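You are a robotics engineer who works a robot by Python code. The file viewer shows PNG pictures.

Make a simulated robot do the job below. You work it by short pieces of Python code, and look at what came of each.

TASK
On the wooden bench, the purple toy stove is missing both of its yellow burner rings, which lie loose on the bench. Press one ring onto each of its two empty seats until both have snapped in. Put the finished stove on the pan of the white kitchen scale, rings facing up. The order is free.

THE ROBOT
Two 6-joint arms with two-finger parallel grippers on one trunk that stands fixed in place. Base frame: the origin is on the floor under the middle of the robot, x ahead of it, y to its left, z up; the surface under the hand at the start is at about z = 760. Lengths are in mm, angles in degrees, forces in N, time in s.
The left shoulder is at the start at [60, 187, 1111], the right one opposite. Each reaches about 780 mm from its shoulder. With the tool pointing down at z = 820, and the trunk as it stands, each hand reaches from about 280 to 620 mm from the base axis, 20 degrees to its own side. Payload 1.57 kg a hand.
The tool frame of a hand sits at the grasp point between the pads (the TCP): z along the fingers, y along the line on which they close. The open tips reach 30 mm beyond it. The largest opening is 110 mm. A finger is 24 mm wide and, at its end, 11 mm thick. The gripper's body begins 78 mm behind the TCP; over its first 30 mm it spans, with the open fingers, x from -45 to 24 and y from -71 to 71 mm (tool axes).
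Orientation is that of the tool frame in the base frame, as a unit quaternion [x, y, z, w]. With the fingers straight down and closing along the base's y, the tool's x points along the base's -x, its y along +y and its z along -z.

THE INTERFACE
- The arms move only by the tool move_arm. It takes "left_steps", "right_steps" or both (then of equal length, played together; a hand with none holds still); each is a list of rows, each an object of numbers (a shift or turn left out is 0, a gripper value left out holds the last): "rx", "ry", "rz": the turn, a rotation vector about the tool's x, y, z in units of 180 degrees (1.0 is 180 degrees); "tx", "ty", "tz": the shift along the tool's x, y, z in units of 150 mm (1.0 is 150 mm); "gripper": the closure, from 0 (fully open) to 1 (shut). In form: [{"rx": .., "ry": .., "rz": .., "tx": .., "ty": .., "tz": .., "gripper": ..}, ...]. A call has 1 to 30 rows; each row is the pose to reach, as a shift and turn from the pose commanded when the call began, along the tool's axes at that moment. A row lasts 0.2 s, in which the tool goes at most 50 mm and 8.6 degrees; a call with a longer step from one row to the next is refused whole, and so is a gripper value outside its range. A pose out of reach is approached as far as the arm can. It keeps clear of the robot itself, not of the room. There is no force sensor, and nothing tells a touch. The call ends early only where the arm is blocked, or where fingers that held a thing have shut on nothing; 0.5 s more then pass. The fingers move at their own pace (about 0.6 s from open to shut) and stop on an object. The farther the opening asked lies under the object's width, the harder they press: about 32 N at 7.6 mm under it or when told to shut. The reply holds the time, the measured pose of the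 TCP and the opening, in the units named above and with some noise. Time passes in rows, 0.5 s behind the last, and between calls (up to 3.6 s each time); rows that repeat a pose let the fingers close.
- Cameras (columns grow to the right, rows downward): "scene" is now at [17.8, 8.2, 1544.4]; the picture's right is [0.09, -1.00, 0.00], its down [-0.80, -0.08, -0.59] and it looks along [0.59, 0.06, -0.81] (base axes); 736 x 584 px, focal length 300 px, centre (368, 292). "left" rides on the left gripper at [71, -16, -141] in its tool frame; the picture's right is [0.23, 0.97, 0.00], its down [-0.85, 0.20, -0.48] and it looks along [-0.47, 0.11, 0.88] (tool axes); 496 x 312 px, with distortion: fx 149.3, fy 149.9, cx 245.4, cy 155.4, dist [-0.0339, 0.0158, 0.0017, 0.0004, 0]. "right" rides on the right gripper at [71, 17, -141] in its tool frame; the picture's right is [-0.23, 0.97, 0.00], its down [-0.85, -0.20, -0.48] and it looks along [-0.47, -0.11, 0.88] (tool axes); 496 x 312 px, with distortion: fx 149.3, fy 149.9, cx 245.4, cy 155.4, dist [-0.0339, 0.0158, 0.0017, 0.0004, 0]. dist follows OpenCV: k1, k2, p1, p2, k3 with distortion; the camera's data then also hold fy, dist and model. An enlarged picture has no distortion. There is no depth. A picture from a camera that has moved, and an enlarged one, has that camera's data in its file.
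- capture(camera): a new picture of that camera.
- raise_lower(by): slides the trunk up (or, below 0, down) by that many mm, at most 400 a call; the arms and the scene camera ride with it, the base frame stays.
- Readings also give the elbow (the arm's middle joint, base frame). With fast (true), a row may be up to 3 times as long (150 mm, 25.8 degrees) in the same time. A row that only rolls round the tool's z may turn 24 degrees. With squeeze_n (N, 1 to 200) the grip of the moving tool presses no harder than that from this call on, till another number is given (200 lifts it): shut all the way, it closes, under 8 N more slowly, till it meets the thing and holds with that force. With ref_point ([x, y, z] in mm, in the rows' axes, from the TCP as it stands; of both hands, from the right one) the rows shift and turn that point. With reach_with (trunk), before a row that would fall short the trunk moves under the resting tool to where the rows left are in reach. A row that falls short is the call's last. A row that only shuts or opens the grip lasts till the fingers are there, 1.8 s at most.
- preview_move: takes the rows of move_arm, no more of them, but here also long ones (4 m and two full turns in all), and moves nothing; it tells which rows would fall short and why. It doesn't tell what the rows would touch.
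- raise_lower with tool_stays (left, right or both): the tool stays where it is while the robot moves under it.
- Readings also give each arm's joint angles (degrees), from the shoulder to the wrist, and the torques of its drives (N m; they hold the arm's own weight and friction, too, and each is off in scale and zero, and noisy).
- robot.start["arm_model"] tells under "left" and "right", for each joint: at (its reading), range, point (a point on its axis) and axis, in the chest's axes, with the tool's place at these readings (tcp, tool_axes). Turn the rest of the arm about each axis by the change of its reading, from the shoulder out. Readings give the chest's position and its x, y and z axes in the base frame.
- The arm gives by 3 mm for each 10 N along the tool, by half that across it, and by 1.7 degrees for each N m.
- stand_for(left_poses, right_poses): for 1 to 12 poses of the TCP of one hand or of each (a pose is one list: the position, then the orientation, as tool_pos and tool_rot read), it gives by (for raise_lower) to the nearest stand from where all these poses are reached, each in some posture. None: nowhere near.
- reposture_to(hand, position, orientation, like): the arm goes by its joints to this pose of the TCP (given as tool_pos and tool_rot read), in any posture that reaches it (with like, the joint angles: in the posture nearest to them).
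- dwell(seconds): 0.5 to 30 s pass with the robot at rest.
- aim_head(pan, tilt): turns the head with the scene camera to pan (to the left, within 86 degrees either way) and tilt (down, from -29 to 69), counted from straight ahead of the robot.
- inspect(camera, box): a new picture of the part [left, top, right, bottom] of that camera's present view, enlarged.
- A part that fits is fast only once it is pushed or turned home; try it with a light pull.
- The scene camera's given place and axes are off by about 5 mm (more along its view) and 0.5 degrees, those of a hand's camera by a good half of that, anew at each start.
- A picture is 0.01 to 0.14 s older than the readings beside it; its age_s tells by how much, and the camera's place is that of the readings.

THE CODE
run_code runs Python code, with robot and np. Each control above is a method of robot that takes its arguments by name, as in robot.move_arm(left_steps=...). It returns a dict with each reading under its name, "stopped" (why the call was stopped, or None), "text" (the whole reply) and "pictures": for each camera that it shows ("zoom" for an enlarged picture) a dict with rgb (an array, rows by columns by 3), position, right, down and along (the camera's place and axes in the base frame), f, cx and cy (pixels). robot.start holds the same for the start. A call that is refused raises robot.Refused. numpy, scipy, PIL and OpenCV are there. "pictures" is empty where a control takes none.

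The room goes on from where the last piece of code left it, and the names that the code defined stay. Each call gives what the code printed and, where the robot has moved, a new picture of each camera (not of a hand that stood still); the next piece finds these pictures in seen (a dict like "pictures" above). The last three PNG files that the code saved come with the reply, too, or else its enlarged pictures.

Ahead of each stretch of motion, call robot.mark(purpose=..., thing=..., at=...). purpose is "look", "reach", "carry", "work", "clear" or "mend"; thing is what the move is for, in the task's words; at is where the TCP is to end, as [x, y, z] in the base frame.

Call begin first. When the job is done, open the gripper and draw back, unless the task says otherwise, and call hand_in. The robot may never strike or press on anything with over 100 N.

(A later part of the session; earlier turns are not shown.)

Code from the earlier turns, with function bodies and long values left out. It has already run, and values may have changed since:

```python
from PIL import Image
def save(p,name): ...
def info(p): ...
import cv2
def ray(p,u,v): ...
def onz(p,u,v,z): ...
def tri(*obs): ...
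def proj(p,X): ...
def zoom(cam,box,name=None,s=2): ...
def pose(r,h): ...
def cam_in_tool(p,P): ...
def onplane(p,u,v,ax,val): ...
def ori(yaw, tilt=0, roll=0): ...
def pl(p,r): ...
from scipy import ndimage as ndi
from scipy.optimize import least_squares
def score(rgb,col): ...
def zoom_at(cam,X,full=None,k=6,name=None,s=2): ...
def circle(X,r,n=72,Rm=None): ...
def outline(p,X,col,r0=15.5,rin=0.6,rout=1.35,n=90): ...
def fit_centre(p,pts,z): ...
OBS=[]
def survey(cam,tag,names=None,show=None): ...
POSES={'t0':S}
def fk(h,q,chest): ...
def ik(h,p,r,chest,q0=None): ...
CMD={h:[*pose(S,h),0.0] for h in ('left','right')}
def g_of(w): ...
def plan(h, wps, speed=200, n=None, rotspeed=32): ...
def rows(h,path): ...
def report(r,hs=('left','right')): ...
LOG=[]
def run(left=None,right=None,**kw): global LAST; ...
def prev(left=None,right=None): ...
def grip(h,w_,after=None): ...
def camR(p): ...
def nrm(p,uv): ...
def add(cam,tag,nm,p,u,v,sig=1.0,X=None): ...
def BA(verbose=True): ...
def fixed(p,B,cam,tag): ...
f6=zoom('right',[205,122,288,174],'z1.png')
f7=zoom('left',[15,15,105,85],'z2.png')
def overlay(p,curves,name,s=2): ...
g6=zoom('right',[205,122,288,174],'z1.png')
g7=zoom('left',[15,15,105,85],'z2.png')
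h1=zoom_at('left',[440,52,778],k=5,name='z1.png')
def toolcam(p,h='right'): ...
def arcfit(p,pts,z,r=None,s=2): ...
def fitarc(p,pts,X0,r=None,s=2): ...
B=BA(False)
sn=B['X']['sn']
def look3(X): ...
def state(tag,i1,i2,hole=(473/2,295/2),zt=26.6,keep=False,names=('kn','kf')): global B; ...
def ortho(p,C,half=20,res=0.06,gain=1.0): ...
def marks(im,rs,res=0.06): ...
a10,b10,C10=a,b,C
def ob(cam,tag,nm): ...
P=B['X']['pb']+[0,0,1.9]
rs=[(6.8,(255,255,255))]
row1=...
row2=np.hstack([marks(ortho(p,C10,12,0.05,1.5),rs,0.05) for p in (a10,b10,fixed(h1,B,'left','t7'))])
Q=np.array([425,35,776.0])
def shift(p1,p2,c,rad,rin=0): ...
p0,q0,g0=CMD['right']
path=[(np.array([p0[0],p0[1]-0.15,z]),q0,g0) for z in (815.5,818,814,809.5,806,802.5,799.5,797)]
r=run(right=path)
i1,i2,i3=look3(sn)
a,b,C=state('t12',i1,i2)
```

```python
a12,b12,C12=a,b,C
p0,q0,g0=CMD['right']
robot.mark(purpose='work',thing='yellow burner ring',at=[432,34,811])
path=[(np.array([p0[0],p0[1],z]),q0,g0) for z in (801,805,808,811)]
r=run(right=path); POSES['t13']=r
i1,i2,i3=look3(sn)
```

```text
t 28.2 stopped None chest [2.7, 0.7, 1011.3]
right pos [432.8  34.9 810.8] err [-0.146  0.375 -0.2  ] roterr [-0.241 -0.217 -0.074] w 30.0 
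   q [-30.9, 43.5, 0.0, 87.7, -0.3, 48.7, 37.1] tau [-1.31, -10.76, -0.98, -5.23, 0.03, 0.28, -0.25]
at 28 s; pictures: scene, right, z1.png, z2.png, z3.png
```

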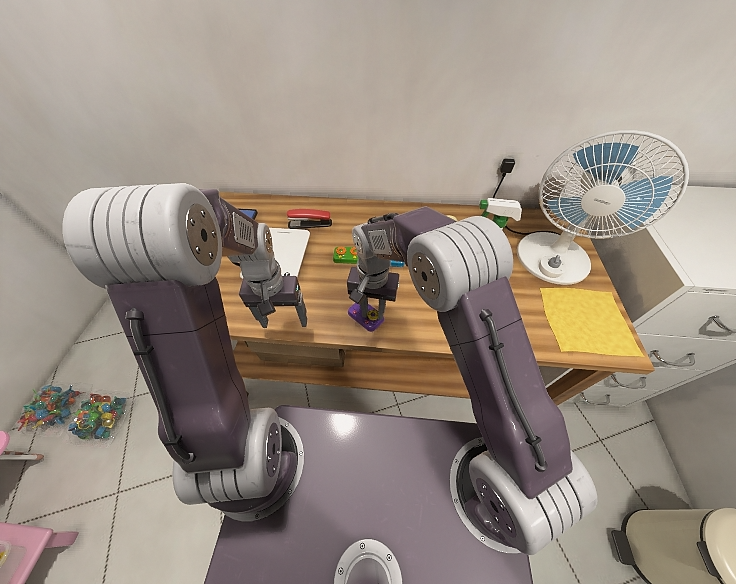

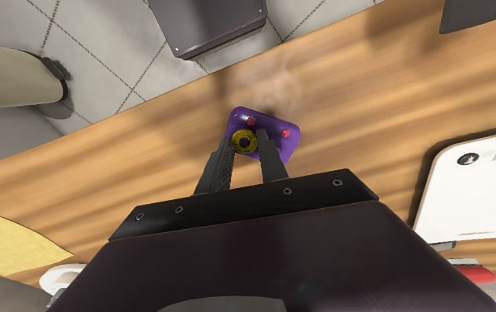

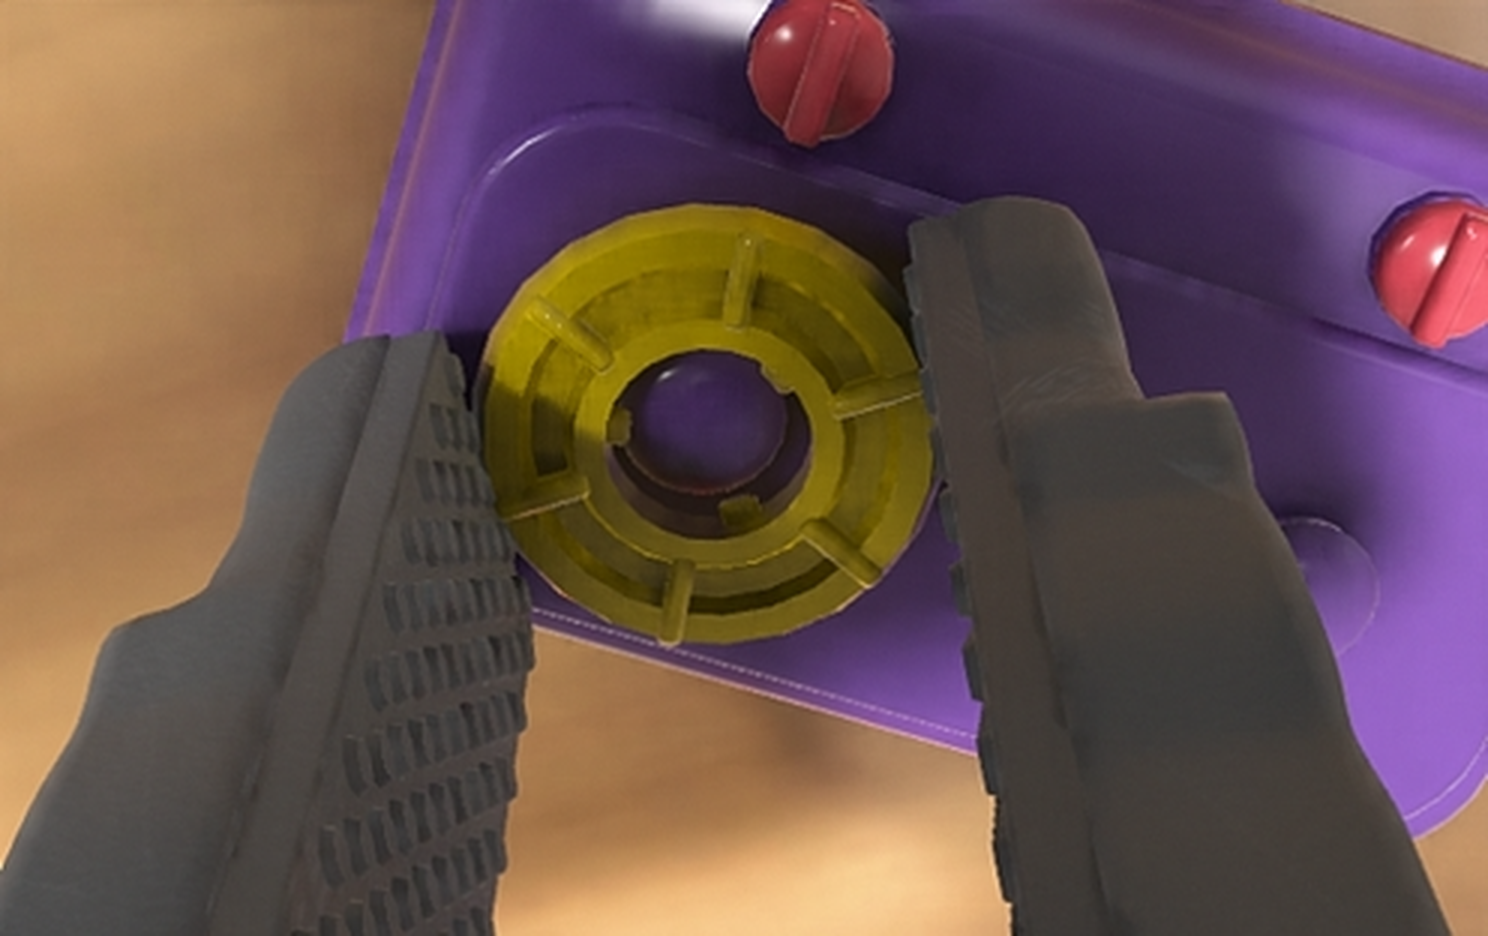

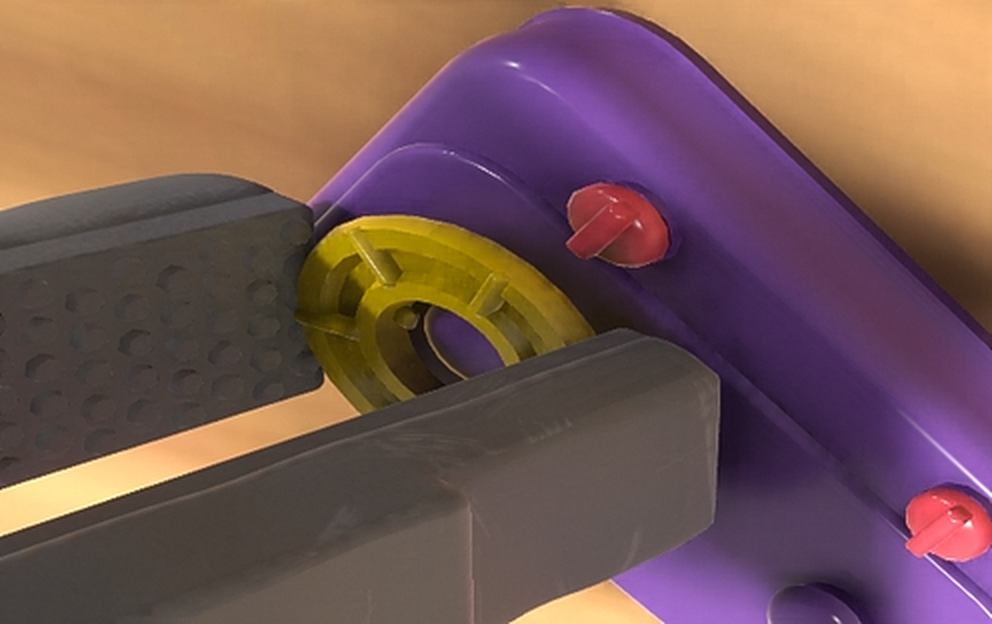

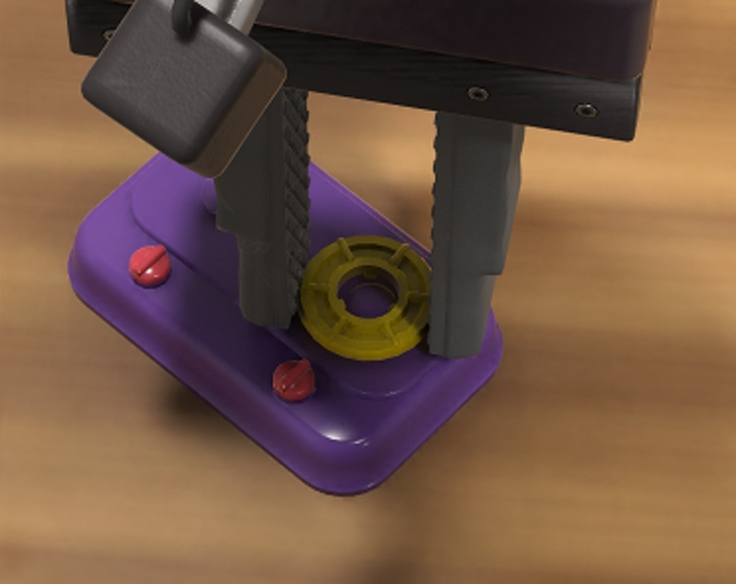

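```python
p0,q0,g0=CMD['right']
robot.mark(purpose='mend',thing='yellow burner ring',at=[432,34,806])
path=[(np.array([p0[0]-0.3,p0[1]-0.7,z]),q0,g0) for z in (809.5,807.5,805.8)]
r=run(right=path); POSES['t14']=r
j1=zoom('right',[205,118,288,170],'z1.png',2); j2=zoom_at('left',sn+[0,0,3],k=6)
r=run(right=grip('right',36)); POSES['t15']=r
k1=zoom('right',[205,118,288,170],'z2.png',2); k2=zoom_at('left',sn+[0,0,3],k=6)
print('right cam: ring',shift(j1,k1,(236,146),62,36),'knob',shift(j1,k1,(274,28),26))
Image.fromarray(np.vstack([j2['rgb'],k2['rgb']])).resize((992,1248),Image.LANCZOS).save('z3.png')
```

```text
t 29.2 stopped None chest [2.6, 0.7, 1011.4]
right pos [432.9  33.5 807.4] err [ 0.254 -0.325  1.6  ] roterr [-0.126 -0.223 -0.074] w 30.0 
   q [-30.8, 43.9, 0.0, 88.1, -0.2, 47.9, 37.0] tau [-1.11, -10.28, -1.0, -4.72, 0.11, 0.16, -0.29]
t 29.7 stopped None chest [2.5, 0.7, 1011.4]
right pos [432.9  33.  807.4] err [ 0.254 -0.825  1.6  ] roterr [-0.12  -0.108 -0.074] w 36.4 
   q [-30.7, 43.9, 0.0, 88.1, -0.1, 47.9, 36.8] tau [-0.67, -10.72, -1.04, -4.33, 0.1, 0.15, -0.3]
right cam: ring [ 4.514 -2.043] knob [ 3.931 -0.986]
at 30 s; pictures: scene, right, z1.png, z2.png, z3.png
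```

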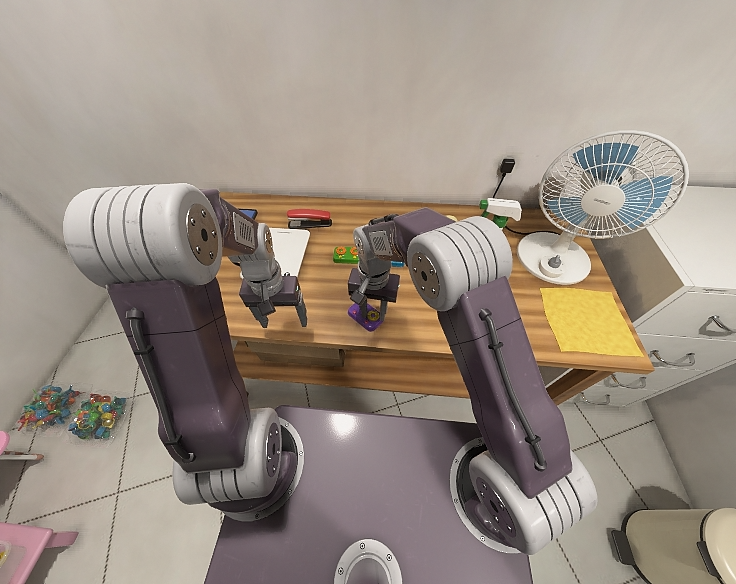

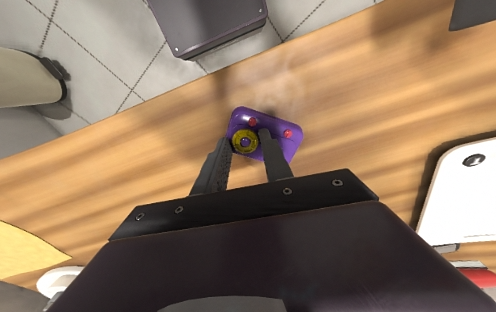

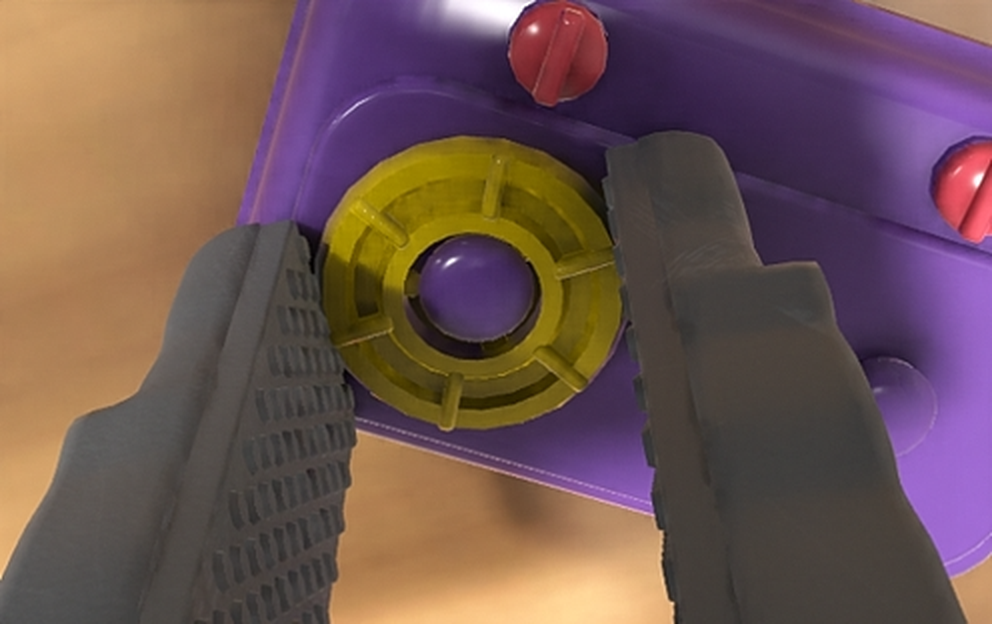

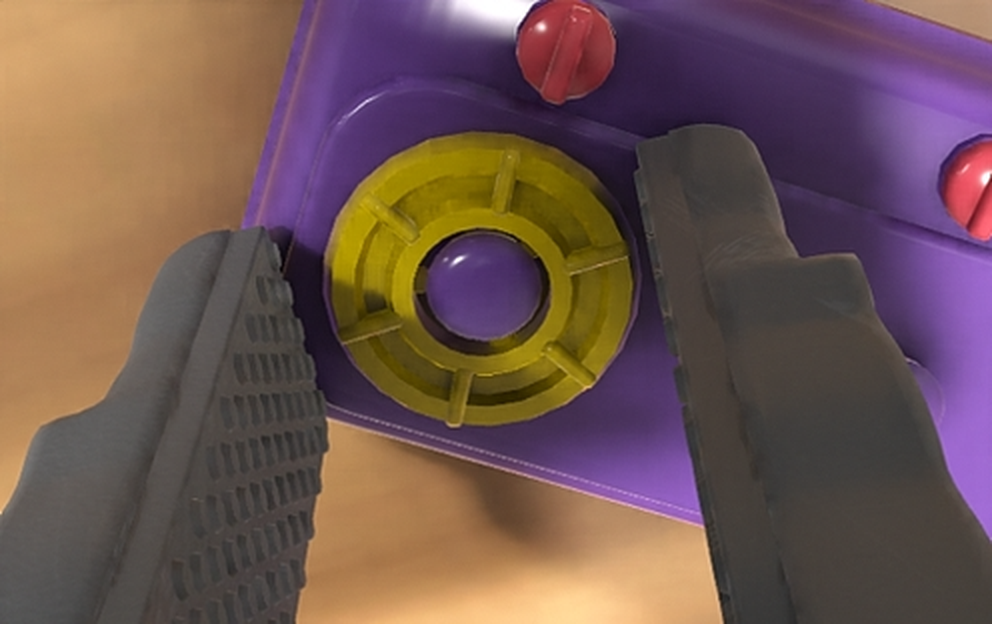

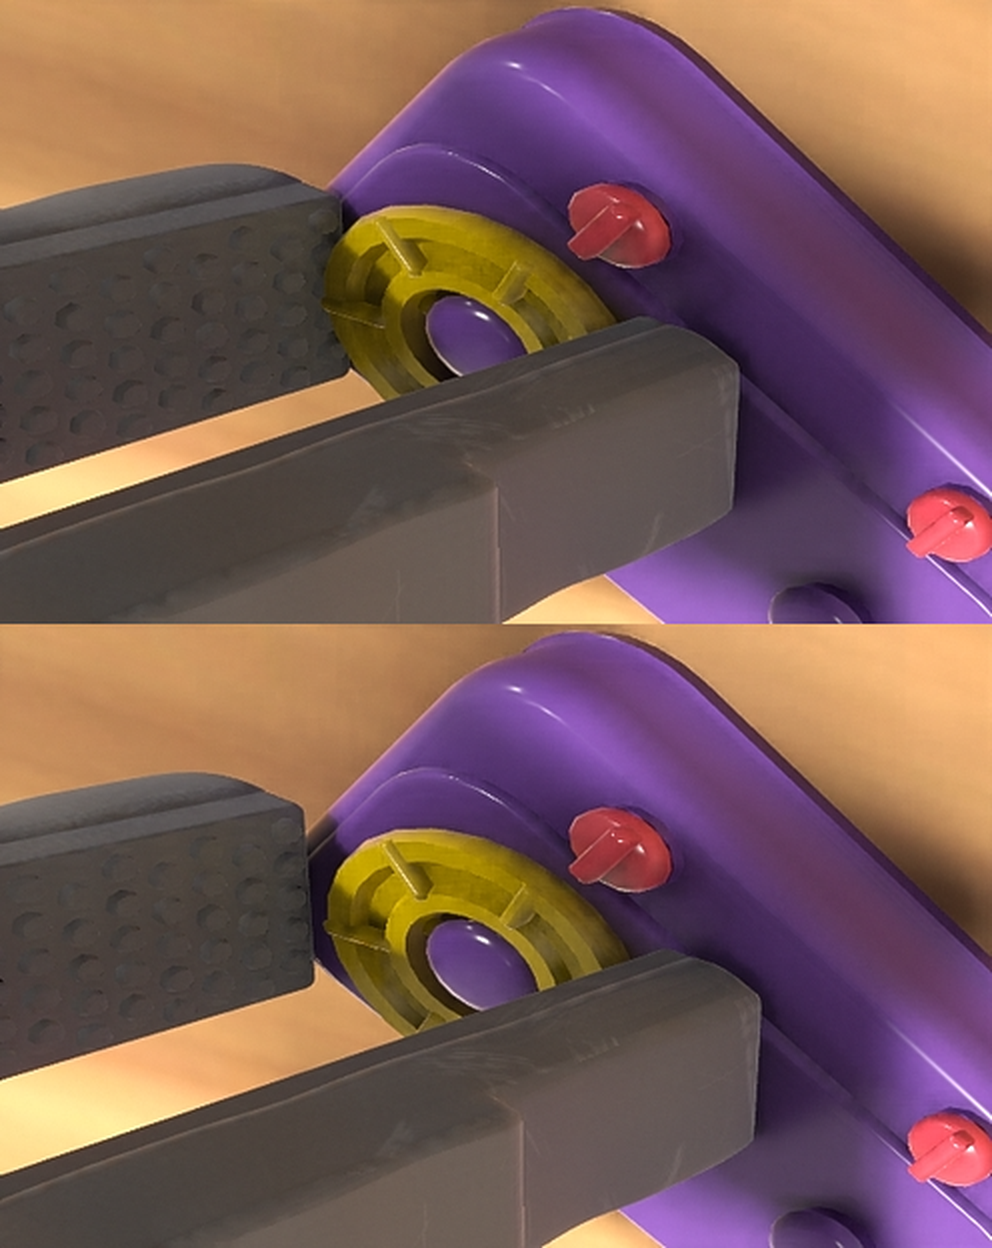

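```python
p0,q0,g0=CMD['right']
robot.mark(purpose='mend',thing='yellow burner ring',at=[432,34,809])
r=run(right=[(np.array([p0[0],p0[1]+0.4,808.9]),q0,g0)]); POSES['t16']=r
l1=zoom('right',[205,118,288,170],'z1.png',2); l2=zoom_at('left',sn+[0,0,3],k=6,name='z2.png')
print('right cam: ring',shift(k1,l1,(241,143),62,36),'knob',shift(k1,l1,(283,25),24))
print('left cam: finger',shift(k2,l2,(365,190),24),'finger2',shift(k2,l2,(135,100),20),'knob',shift(k2,l2,(310,112),26))
bb=fixed(l2,B,'left','t9'); X=np.array([431,55,777.]); print([ (proj(bb,X+e)-proj(bb,X))[0] for e in np.eye(3)])
```

```text
t 30.4 stopped None chest [2.6, 0.7, 1011.3]
right pos [432.1  32.9 809.1] err [-0.546 -1.325  0.2  ] roterr [-0.241 -0.217  0.041] w 36.4 
   q [-30.9, 43.7, 0.0, 88.1, -0.2, 48.2, 37.0] tau [-1.07, -11.34, -0.91, -5.1, 0.04, 0.26, -0.24]
right cam: ring [-3.585 -0.018] knob [-4.195  1.62 ]
left cam: finger [-0.543  1.541] finger2 [-2.306  1.274] knob [0.378 0.162]
[array([0.323, 3.723]), array([4.545, 1.371]), array([-3.462,  1.344])]
at 30 s; pictures: scene, z1.png, z2.png
```

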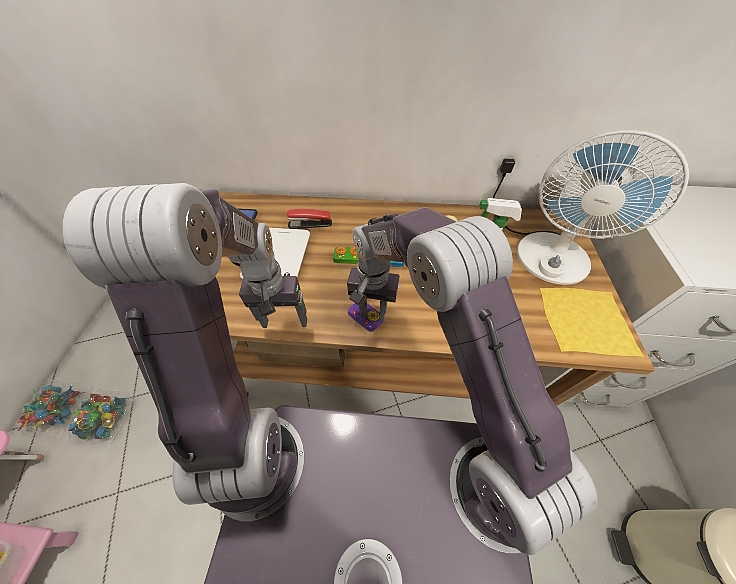

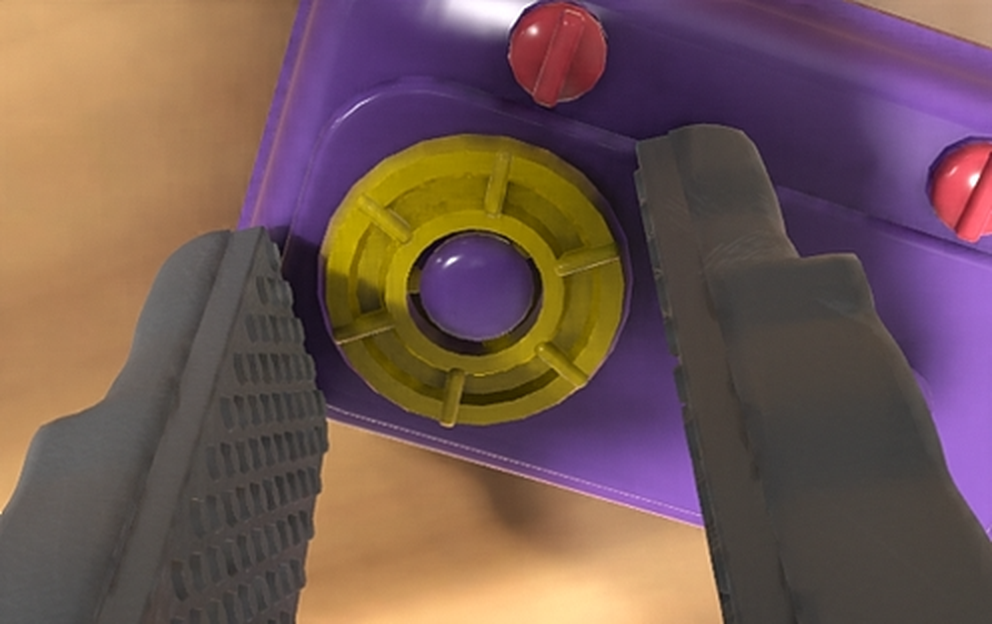

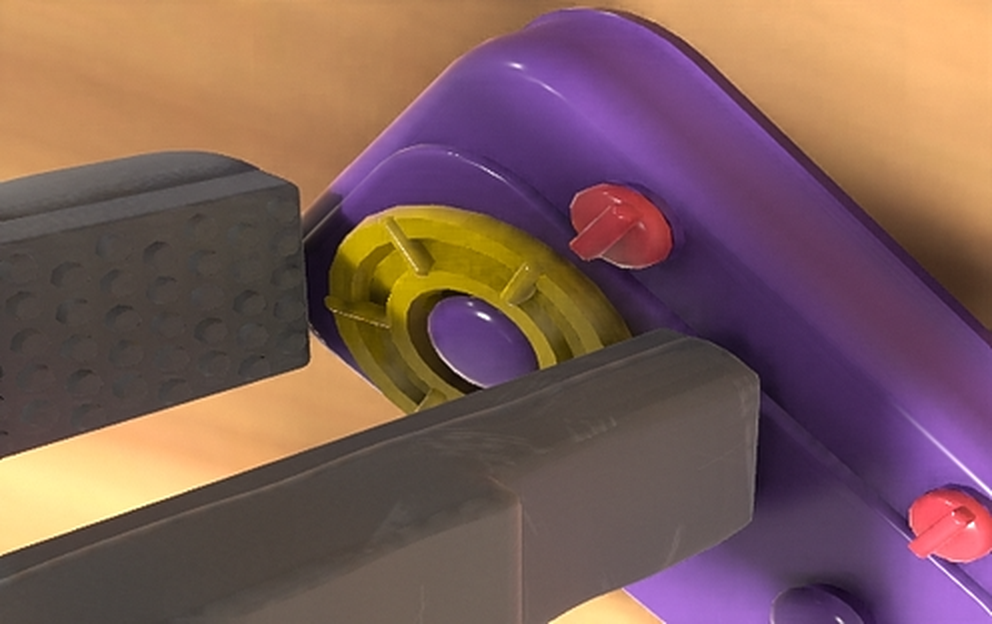

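```python
a5=fixed(f6,B,'right','t5'); b5=fixed(f7,B,'left','t5')
d1=shift(f6,g6,(240,121),62,36); d2=shift(f7,g7,(250,110),45)
print('first grip',d1,d2,tri((a5,481/2,243/2),(b5,488/2,266/2)),tri((a5,473/2,247/2),(b5,471/2,257/2)))
r=run(right=grip('right',22)); POSES['t17']=r
m1=zoom('right',[205,118,288,170],'z1.png',2); m2=zoom_at('left',sn+[0,0,3],k=6,name='z2.png')
print('right cam: ring',shift(l1,m1,(237,145),62,36),'knob',shift(l1,m1,(279,26),24))
print('left cam: ring',shift(l2,m2,(225,128),24),'knob',shift(l2,m2,(310,112),26))
```

```text
first grip [-3.73   2.661] [ 2.383 -0.022] (array([ 554. , -109.7,  763.7]), [0.04, 0.04]) (array([ 553.7, -110.4,  765. ]), [0.07, 0.07])
t 31.0 stopped None chest [2.7, 0.7, 1011.4]
right pos [432.1  32.5 809.4] err [-0.546 -1.725  0.5  ] roterr [-0.235 -0.102  0.041] w 29.7 
   q [-30.8, 43.7, 0.0, 88.0, -0.2, 48.3, 37.0] tau [-0.83, -11.26, -0.83, -4.88, 0.11, 0.19, -0.3]
right cam: ring [0.034 0.119] knob [ 1.82  -0.861]
left cam: ring [-0.665  0.055] knob [ 0.078 -0.269]
at 31 s; pictures: scene, right, z1.png, z2.png
```

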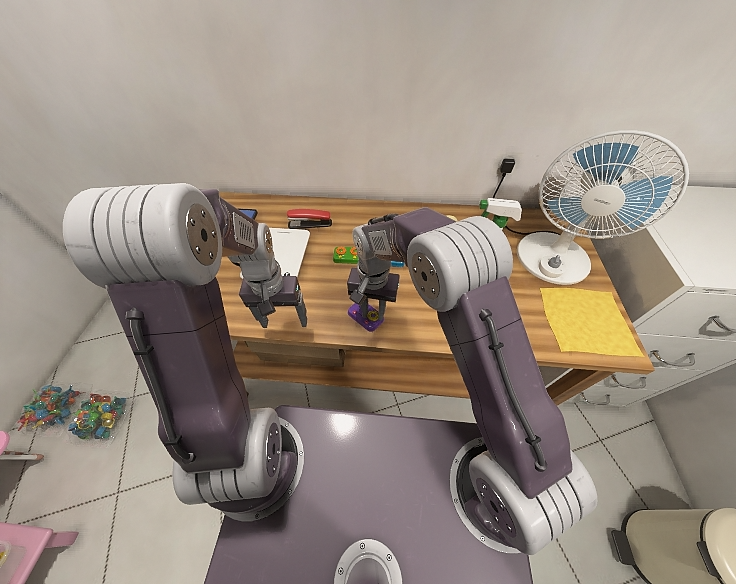

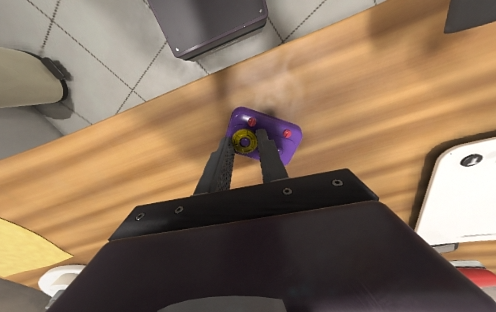

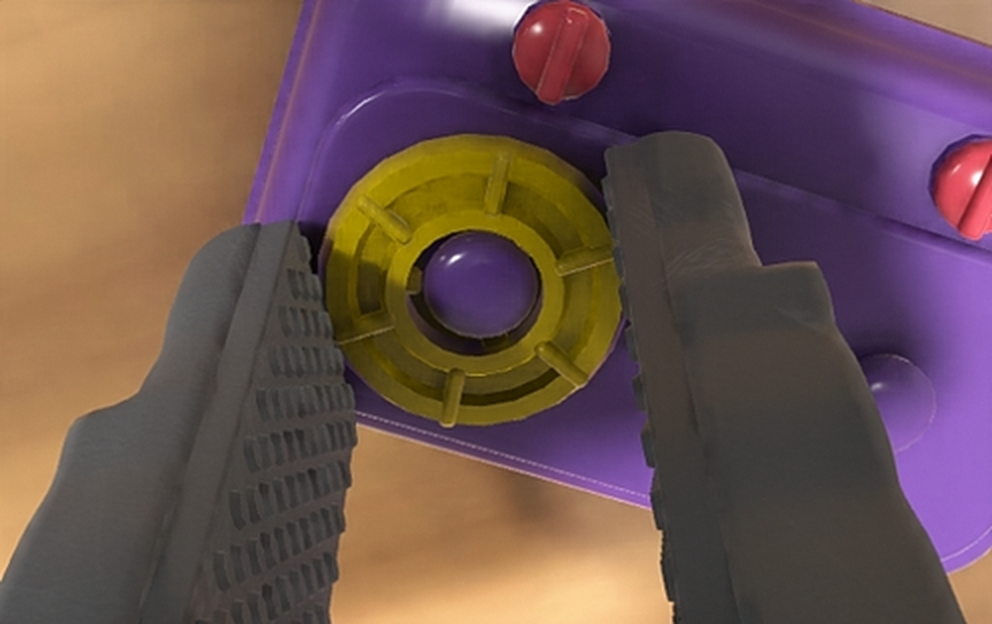

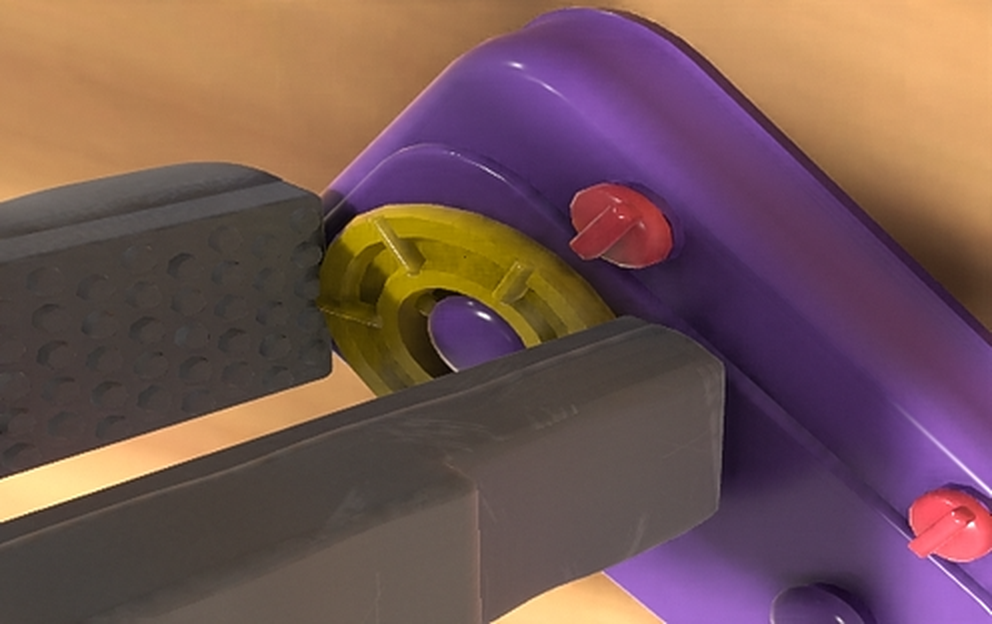

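```python
p0,q0,g0=CMD['right']
robot.mark(purpose='work',thing='yellow burner ring',at=[432,34,808])
path=[(np.array([p0[0],p0[1]+0.1,z]),q0,g0) for z in (807.5,805,802,800)]
r=run(right=path); POSES['t18']=r
i1,i2,i3=look3(sn)
print('ring in grip',shift(m1,i1,(237,145),62,36))
```

```text
t 32.1 stopped None chest [-1.0, 1.4, 1011.2]
right pos [433.4  34.6 807.7] err [0.754 0.275 7.7  ] roterr [ 0.096 -0.349  0.041] w 29.6 
   q [-30.7, 44.0, 0.0, 87.9, -0.2, 47.8, 36.9] tau [-0.7, -3.36, -0.97, -1.45, 0.16, 0.08, -0.3]
ring in grip [-0.038 -0.067]
at 32 s; pictures: scene, z1.png, z2.png, z3.png
```

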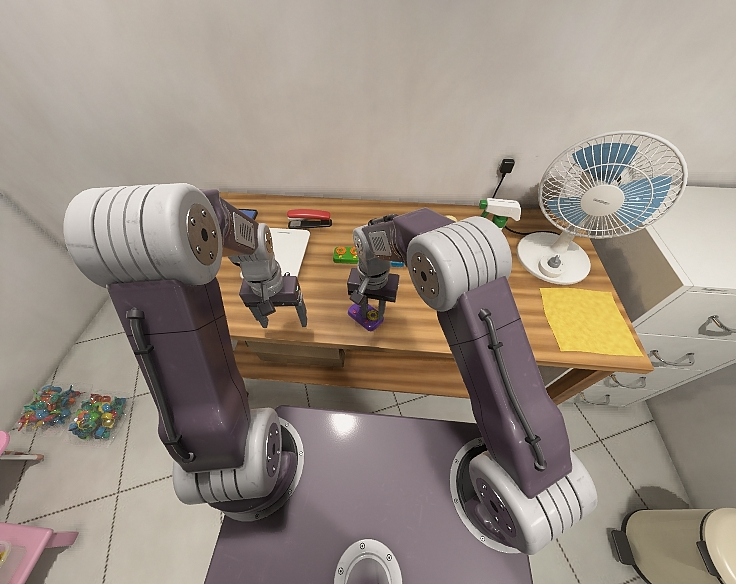

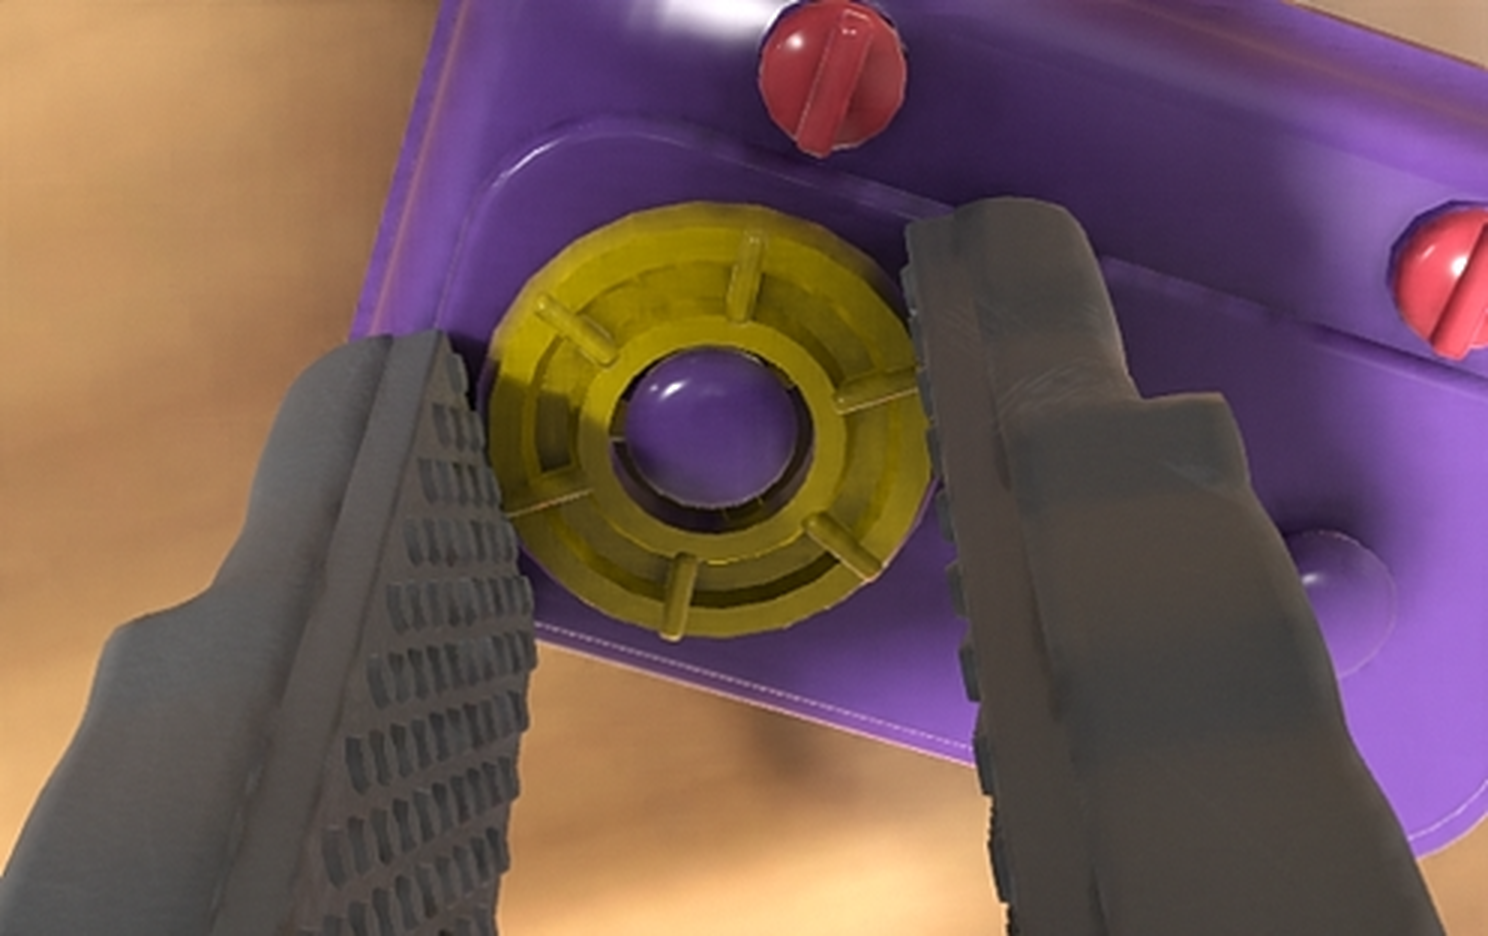

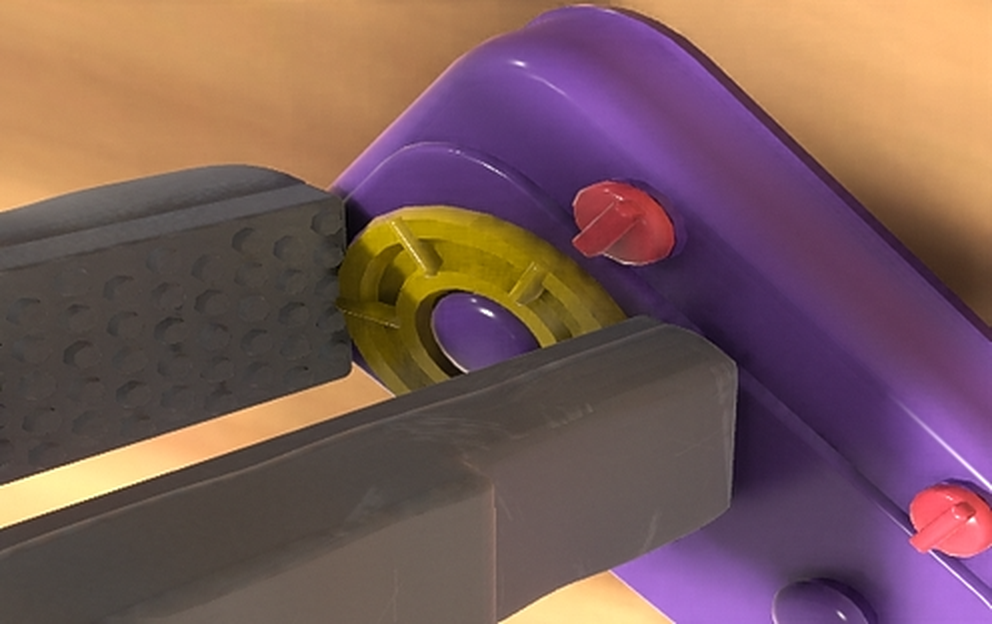

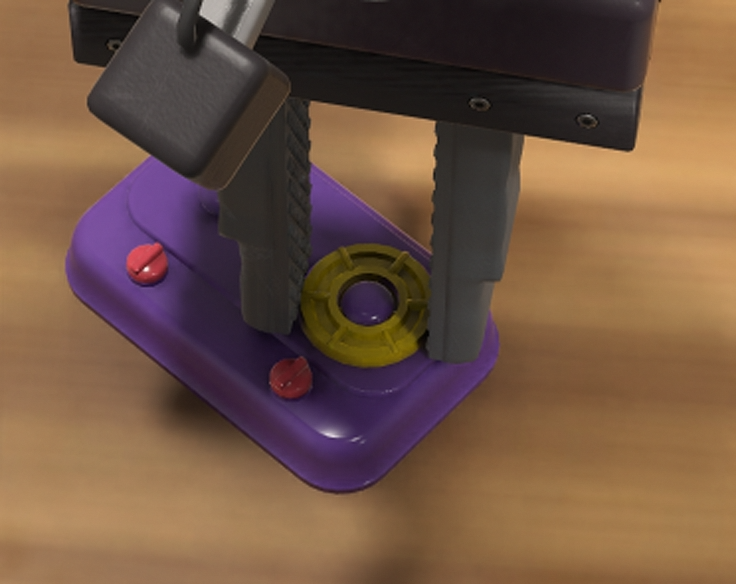

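```python
n1,n2=i1,i2
p0,q0,g0=CMD['right']
robot.mark(purpose='work',thing='yellow burner ring',at=[432,34,812])
path=[(np.array([p0[0],p0[1],z]),q0,g0) for z in (803.5,807,810,812.3)]
r=run(right=path); POSES['t19']=r
i1,i2,i3=look3(sn)
print('ring in grip',shift(n1,i1,(237,145),62,36),'knob',shift(n1,i1,(278,25),24))
```

```text
t 33.1 stopped None chest [0.8, -0.3, 1010.0]
right pos [432.7  34.  812.5] err [ 0.054 -0.325  0.2  ] roterr [-0.235 -0.102  0.041] w 29.6 
   q [-30.7, 43.3, 0.0, 87.9, -0.2, 48.7, 36.9] tau [-0.51, -11.25, -0.81, -5.11, 0.1, 0.25, -0.28]
ring in grip [0.049 0.038] knob [1.166 0.023]
at 33 s; pictures: scene, right, z1.png, z2.png, z3.png
```

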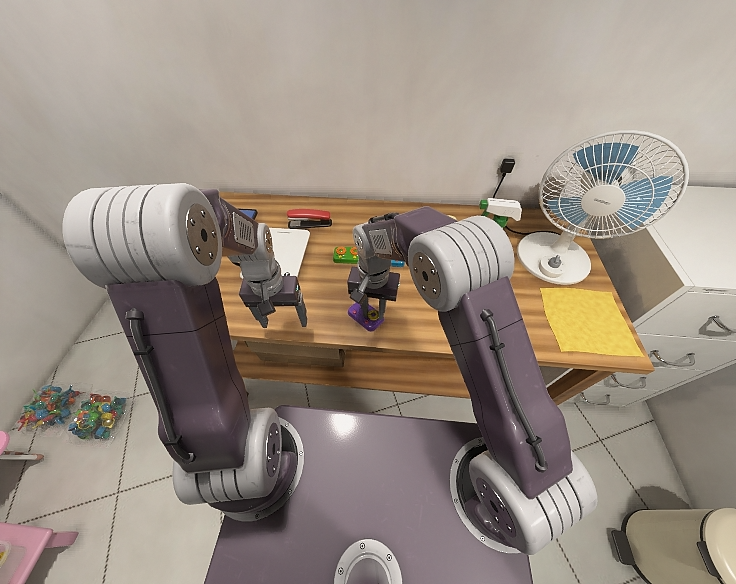

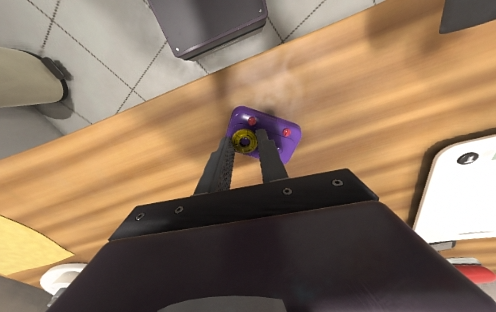

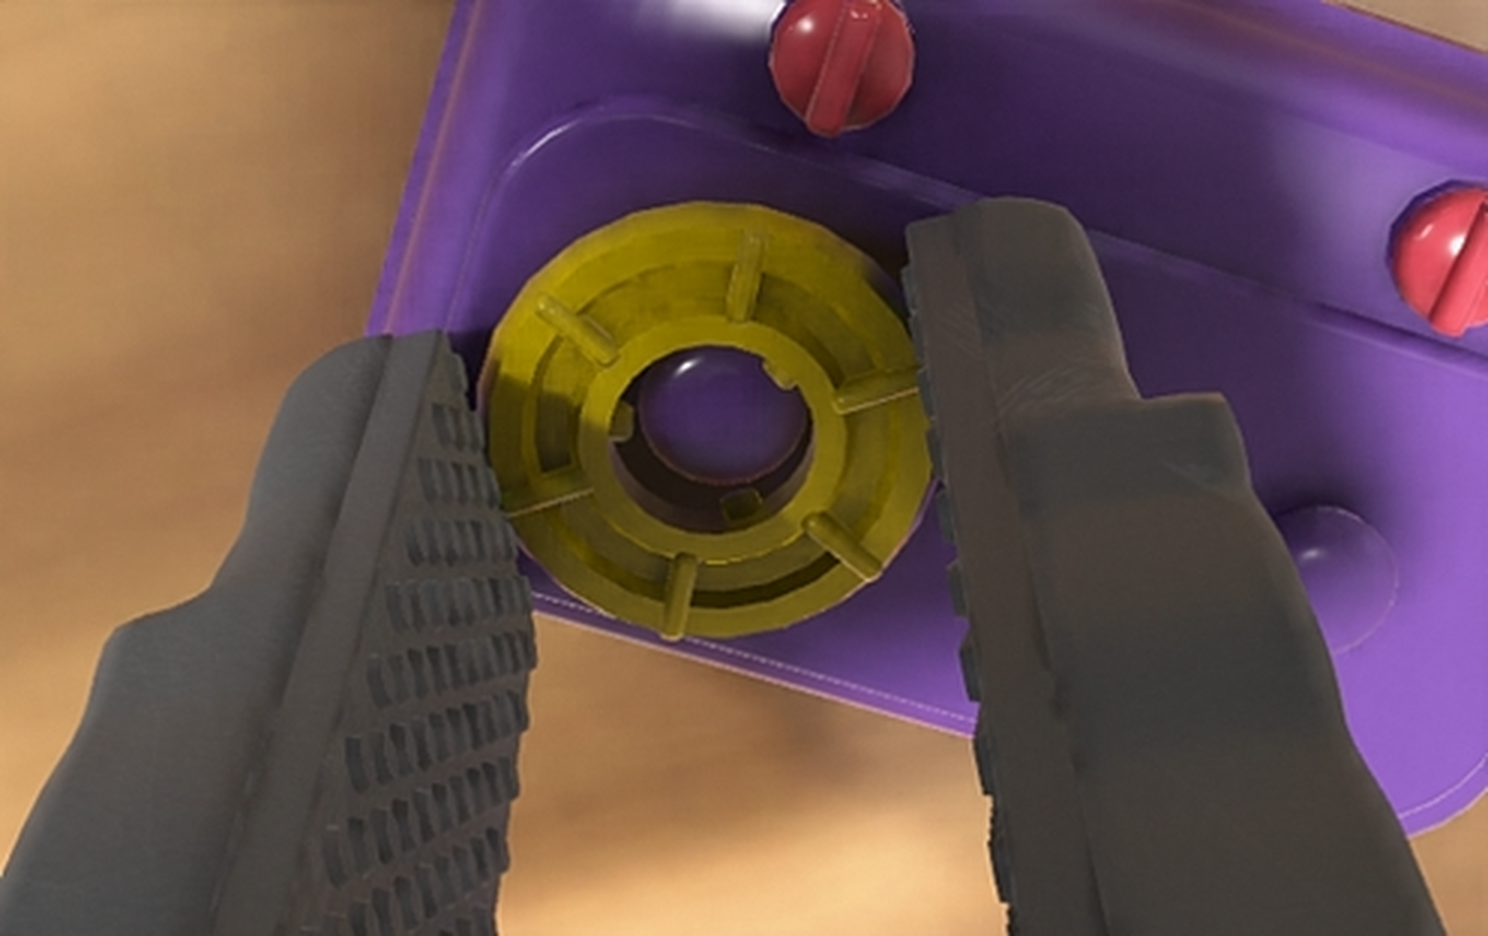

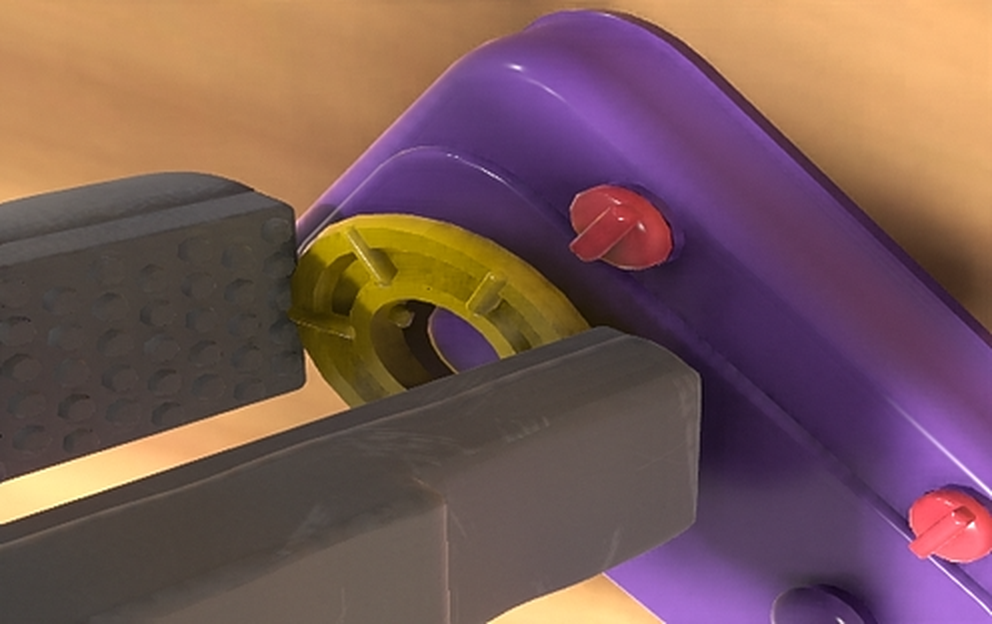

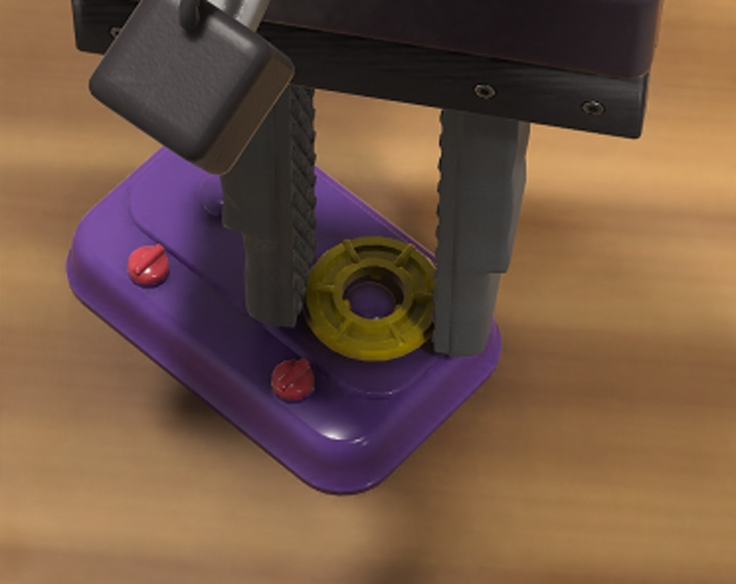

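```python
def shift2(p1,p2,c,rad,rin=0,rng=30,mask=None):
    def hp(p):
        g=np.log(p['rgb'].astype(np.float32)+8); g=np.dstack([g[...,0]-g[...,2],g.mean(2)*2]); return cv2.GaussianBlur(g,(0,0),0.7)-cv2.GaussianBlur(g,(0,0),3)
    h1_,h2_=hp(p1),hp(p2); yy,xx=np.mgrid[:h1_.shape[0],:h1_.shape[1]]; d=np.hypot(xx-c[0],yy-c[1]); m=(d<rad)&(d>=rin)
    if mask is not None: m&=mask(xx,yy)
    off=np.array([p2['cx']-p1['cx'],p2['cy']-p1['cy']]); T=h1_[m]; Y,X=yy[m],xx[m]
    def samp(x,o=1): return np.stack([ndi.map_coordinates(h2_[...,k],[Y+x[1]+off[1],X+x[0]+off[0]],order=o,mode='nearest') for k in range(2)],1)
    def ncc(x): s=samp(x); return (s*T).sum()/np.sqrt((s*s).sum()*(T*T).sum())
    best=max(((ncc((i,j)),i,j) for i in range(-rng,rng+1,2) for j in range(-rng//2,rng//2+1,2)))
    from scipy.optimize import minimize
    s=minimize(lambda x:-ncc(x),np.array(best[1:])+0.1,method='Nelder-Mead',options=dict(initial_simplex=np.array(best[1:])+np.array([[0.1,0.1],[1,0],[0,1]])))
    return s.x,-s.fun
aa=fixed(l1,B,'right','t9'); aa['position']=aa['position']-[0,0,4]; bb=fixed(l2,B,'left','t9'); X=np.array([431,33,780.])
J=np.vstack([np.array([(proj(p,X+e)-proj(p,X))[0] for e in np.eye(3)]).T for p in (aa,bb)])
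def ell(c,a_,b_,ang):
    def f(x,y):
        t=np.radians(ang); u=(x-c[0])*np.cos(t)+(y-c[1])*np.sin(t); v=-(x-c[0])*np.sin(t)+(y-c[1])*np.cos(t); return (u/a_)**2+(v/b_)**2
    return f
eh=ell((237,172),35,24,38)
above=lambda x,y: y<205-(x-210)*0.33-14
def rel(p1,p2,nm):
    r1=shift2(l1,p1,(237,145),62,36); s1=shift2(l1,p1,(279,26),26)
    r2=shift2(l2,p2,(237,165),80,mask=lambda x,y:(eh(x,y)>1.1)&(eh(x,y)<5)&above(x,y)&(x>175)); s2=shift2(l2,p2,(310,112),28)
    d=np.r_[r1[0]-s1[0],r2[0]-s2[0]]; x,res,_,_=np.linalg.lstsq(J,d,rcond=None)
    print(nm,'ring-stove vs loose',x,'res',(J@x-d).round(2),'ncc',np.round([r1[1],s1[1],r2[1],s2[1]],2))
for p1,p2,nm in [(a10,b10,'t10'),(a12,b12,'t12'),(j1,j2,'t14'),(k1,k2,'t15'),(m1,m2,'t17'),(n1,n2,'t18'),(i1,i2,'t19')]: rel(p1,p2,nm)
for c_,r_ in LOG:
    print(r_['time_s'],round(c_['right'][0][2],1),r_['right_tool_pos'][2],r_['right_joint torques'],r_['chest position'])
```

```text
t10 ring-stove vs loose [ 0.457  0.737 -0.02 ] res [-0.29 -0.41 -0.02  0.58] ncc [0.83 0.94 0.73 0.91]
t12 ring-stove vs loose [ 0.339  0.638 -0.28 ] res [-0.31 -0.44 -0.02  0.62] ncc [0.83 0.94 0.71 0.94]
t14 ring-stove vs loose [ 0.284 -0.376  0.182] res [-0.31 -0.44 -0.02  0.62] ncc [0.83 0.95 0.73 0.94]
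t15 ring-stove vs loose [ 0.31  -0.292 -0.268] res [-0.22 -0.31 -0.01  0.44] ncc [0.87 0.92 0.92 0.95]
t17 ring-stove vs loose [-0.157 -0.339  0.665] res [ 0.04  0.06  0.   -0.08] ncc [0.93 0.96 0.77 0.96]
t18 ring-stove vs loose [ 0.623  0.024 -0.636] res [-0.04 -0.05 -0.    0.07] ncc [0.92 0.93 0.81 0.92]
t19 ring-stove vs loose [-0.286 -0.189  4.217] res [ 0.28  0.39  0.02 -0.55] ncc [0.92 0.85 0.69 0.91]
5.5 951.3 950.9 [-0.96, -9.67, -0.96, -5.62, 0.1, 0.19, -0.29] [1.1, 1.0, 1010.8]
8.3 951.3 950.9 [-0.79, -9.68, -1.06, -5.59, 0.09, 0.18, -0.28] [1.1, 1.1, 1010.8]
12.5 850.0 849.3 [-1.27, -13.18, -1.08, -5.3, 0.04, 0.12, -0.24] [2.6, -0.7, 1011.0]
14.0 791.0 790.7 [-0.64, -13.47, -0.96, -5.19, 0.09, 0.11, -0.31] [2.6, -0.7, 1011.0]
15.2 791.0 790.9 [-0.8, -12.9, -0.88, -5.44, 0.1, 0.17, -0.26] [2.5, -0.7, 1011.0]
18.4 791.0 791.5 [-0.76, -13.58, -0.85, -5.12, 0.07, 0.11, -0.28] [2.2, 0.1, 1011.1]
21.3 823.9 823.6 [-0.27, -11.28, -1.01, -4.74, 0.05, 0.08, -0.34] [1.7, 0.6, 1011.1]
22.2 813.3 813.1 [-0.69, -11.73, -0.93, -4.83, 0.09, 0.12, -0.26] [1.7, 0.5, 1011.1]
23.6 803.0 806.2 [-0.42, -7.01, -0.94, -3.29, 0.05, 0.04, -0.29] [1.1, 0.4, 1010.8]
25.2 810.8 810.1 [-1.09, -11.15, -1.08, -5.1, 0.07, 0.29, -0.24] [0.6, 1.5, 1011.1]
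26.9 797.0 806.4 [-1.26, -1.05, -0.95, -0.74, 0.17, -0.18, -0.24] [-1.3, 0.4, 1011.1]
28.2 811.0 810.8 [-1.31, -10.76, -0.98, -5.23, 0.03, 0.28, -0.25] [2.7, 0.7, 1011.3]
29.2 805.8 807.4 [-1.11, -10.28, -1.0, -4.72, 0.11, 0.16, -0.29] [2.6, 0.7, 1011.4]
29.7 805.8 807.4 [-0.67, -10.72, -1.04, -4.33, 0.1, 0.15, -0.3] [2.5, 0.7, 1011.4]
30.4 808.9 809.1 [-1.07, -11.34, -0.91, -5.1, 0.04, 0.26, -0.24] [2.6, 0.7, 1011.3]
31.0 808.9 809.4 [-0.83, -11.26, -0.83, -4.88, 0.11, 0.19, -0.3] [2.7, 0.7, 1011.4]
32.1 800.0 807.7 [-0.7, -3.36, -0.97, -1.45, 0.16, 0.08, -0.3] [-1.0, 1.4, 1011.2]
33.1 812.3 812.5 [-0.51, -11.25, -0.81, -5.11, 0.1, 0.25, -0.28] [0.8, -0.3, 1010.0]
at 33 s; pictures: none, as the robot has not moved
```

```python
p0,q0,g0=CMD['right']
robot.mark(purpose='work',thing='yellow burner ring',at=[432,34,808])
path=[(np.array([p0[0],p0[1]+0.1,z]),q0,g0) for z in (822,834,839,832,821,813,809,805,800,796,793.5,793.5)]
r=run(right=path); POSES['t20']=r
i1,i2,i3=look3(sn)
print('ring in grip',shift(m1,i1,(237,145),62,36)); rel(i1,i2,'t20')
```

```text
t 35.8 stopped None chest [-0.8, -0.0, 1010.6]
right pos [431.7  33.8 807.2] err [-0.946 -0.625 13.7  ] roterr [ 0.072 -0.807 -0.074] w 29.7 
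   q [-30.8, 44.1, 0.0, 88.1, -0.4, 47.2, 37.1] tau [-1.57, 2.36, -0.84, 0.79, 0.27, -0.19, -0.25]
ring in grip [-0.066  1.086]
t20 ring-stove vs loose [ 0.789  0.042 -0.928] res [-0.11 -0.15 -0.01  0.22] ncc [0.86 0.89 0.74 0.88]
at 36 s; pictures: scene, right, z1.png, z2.png, z3.png
```

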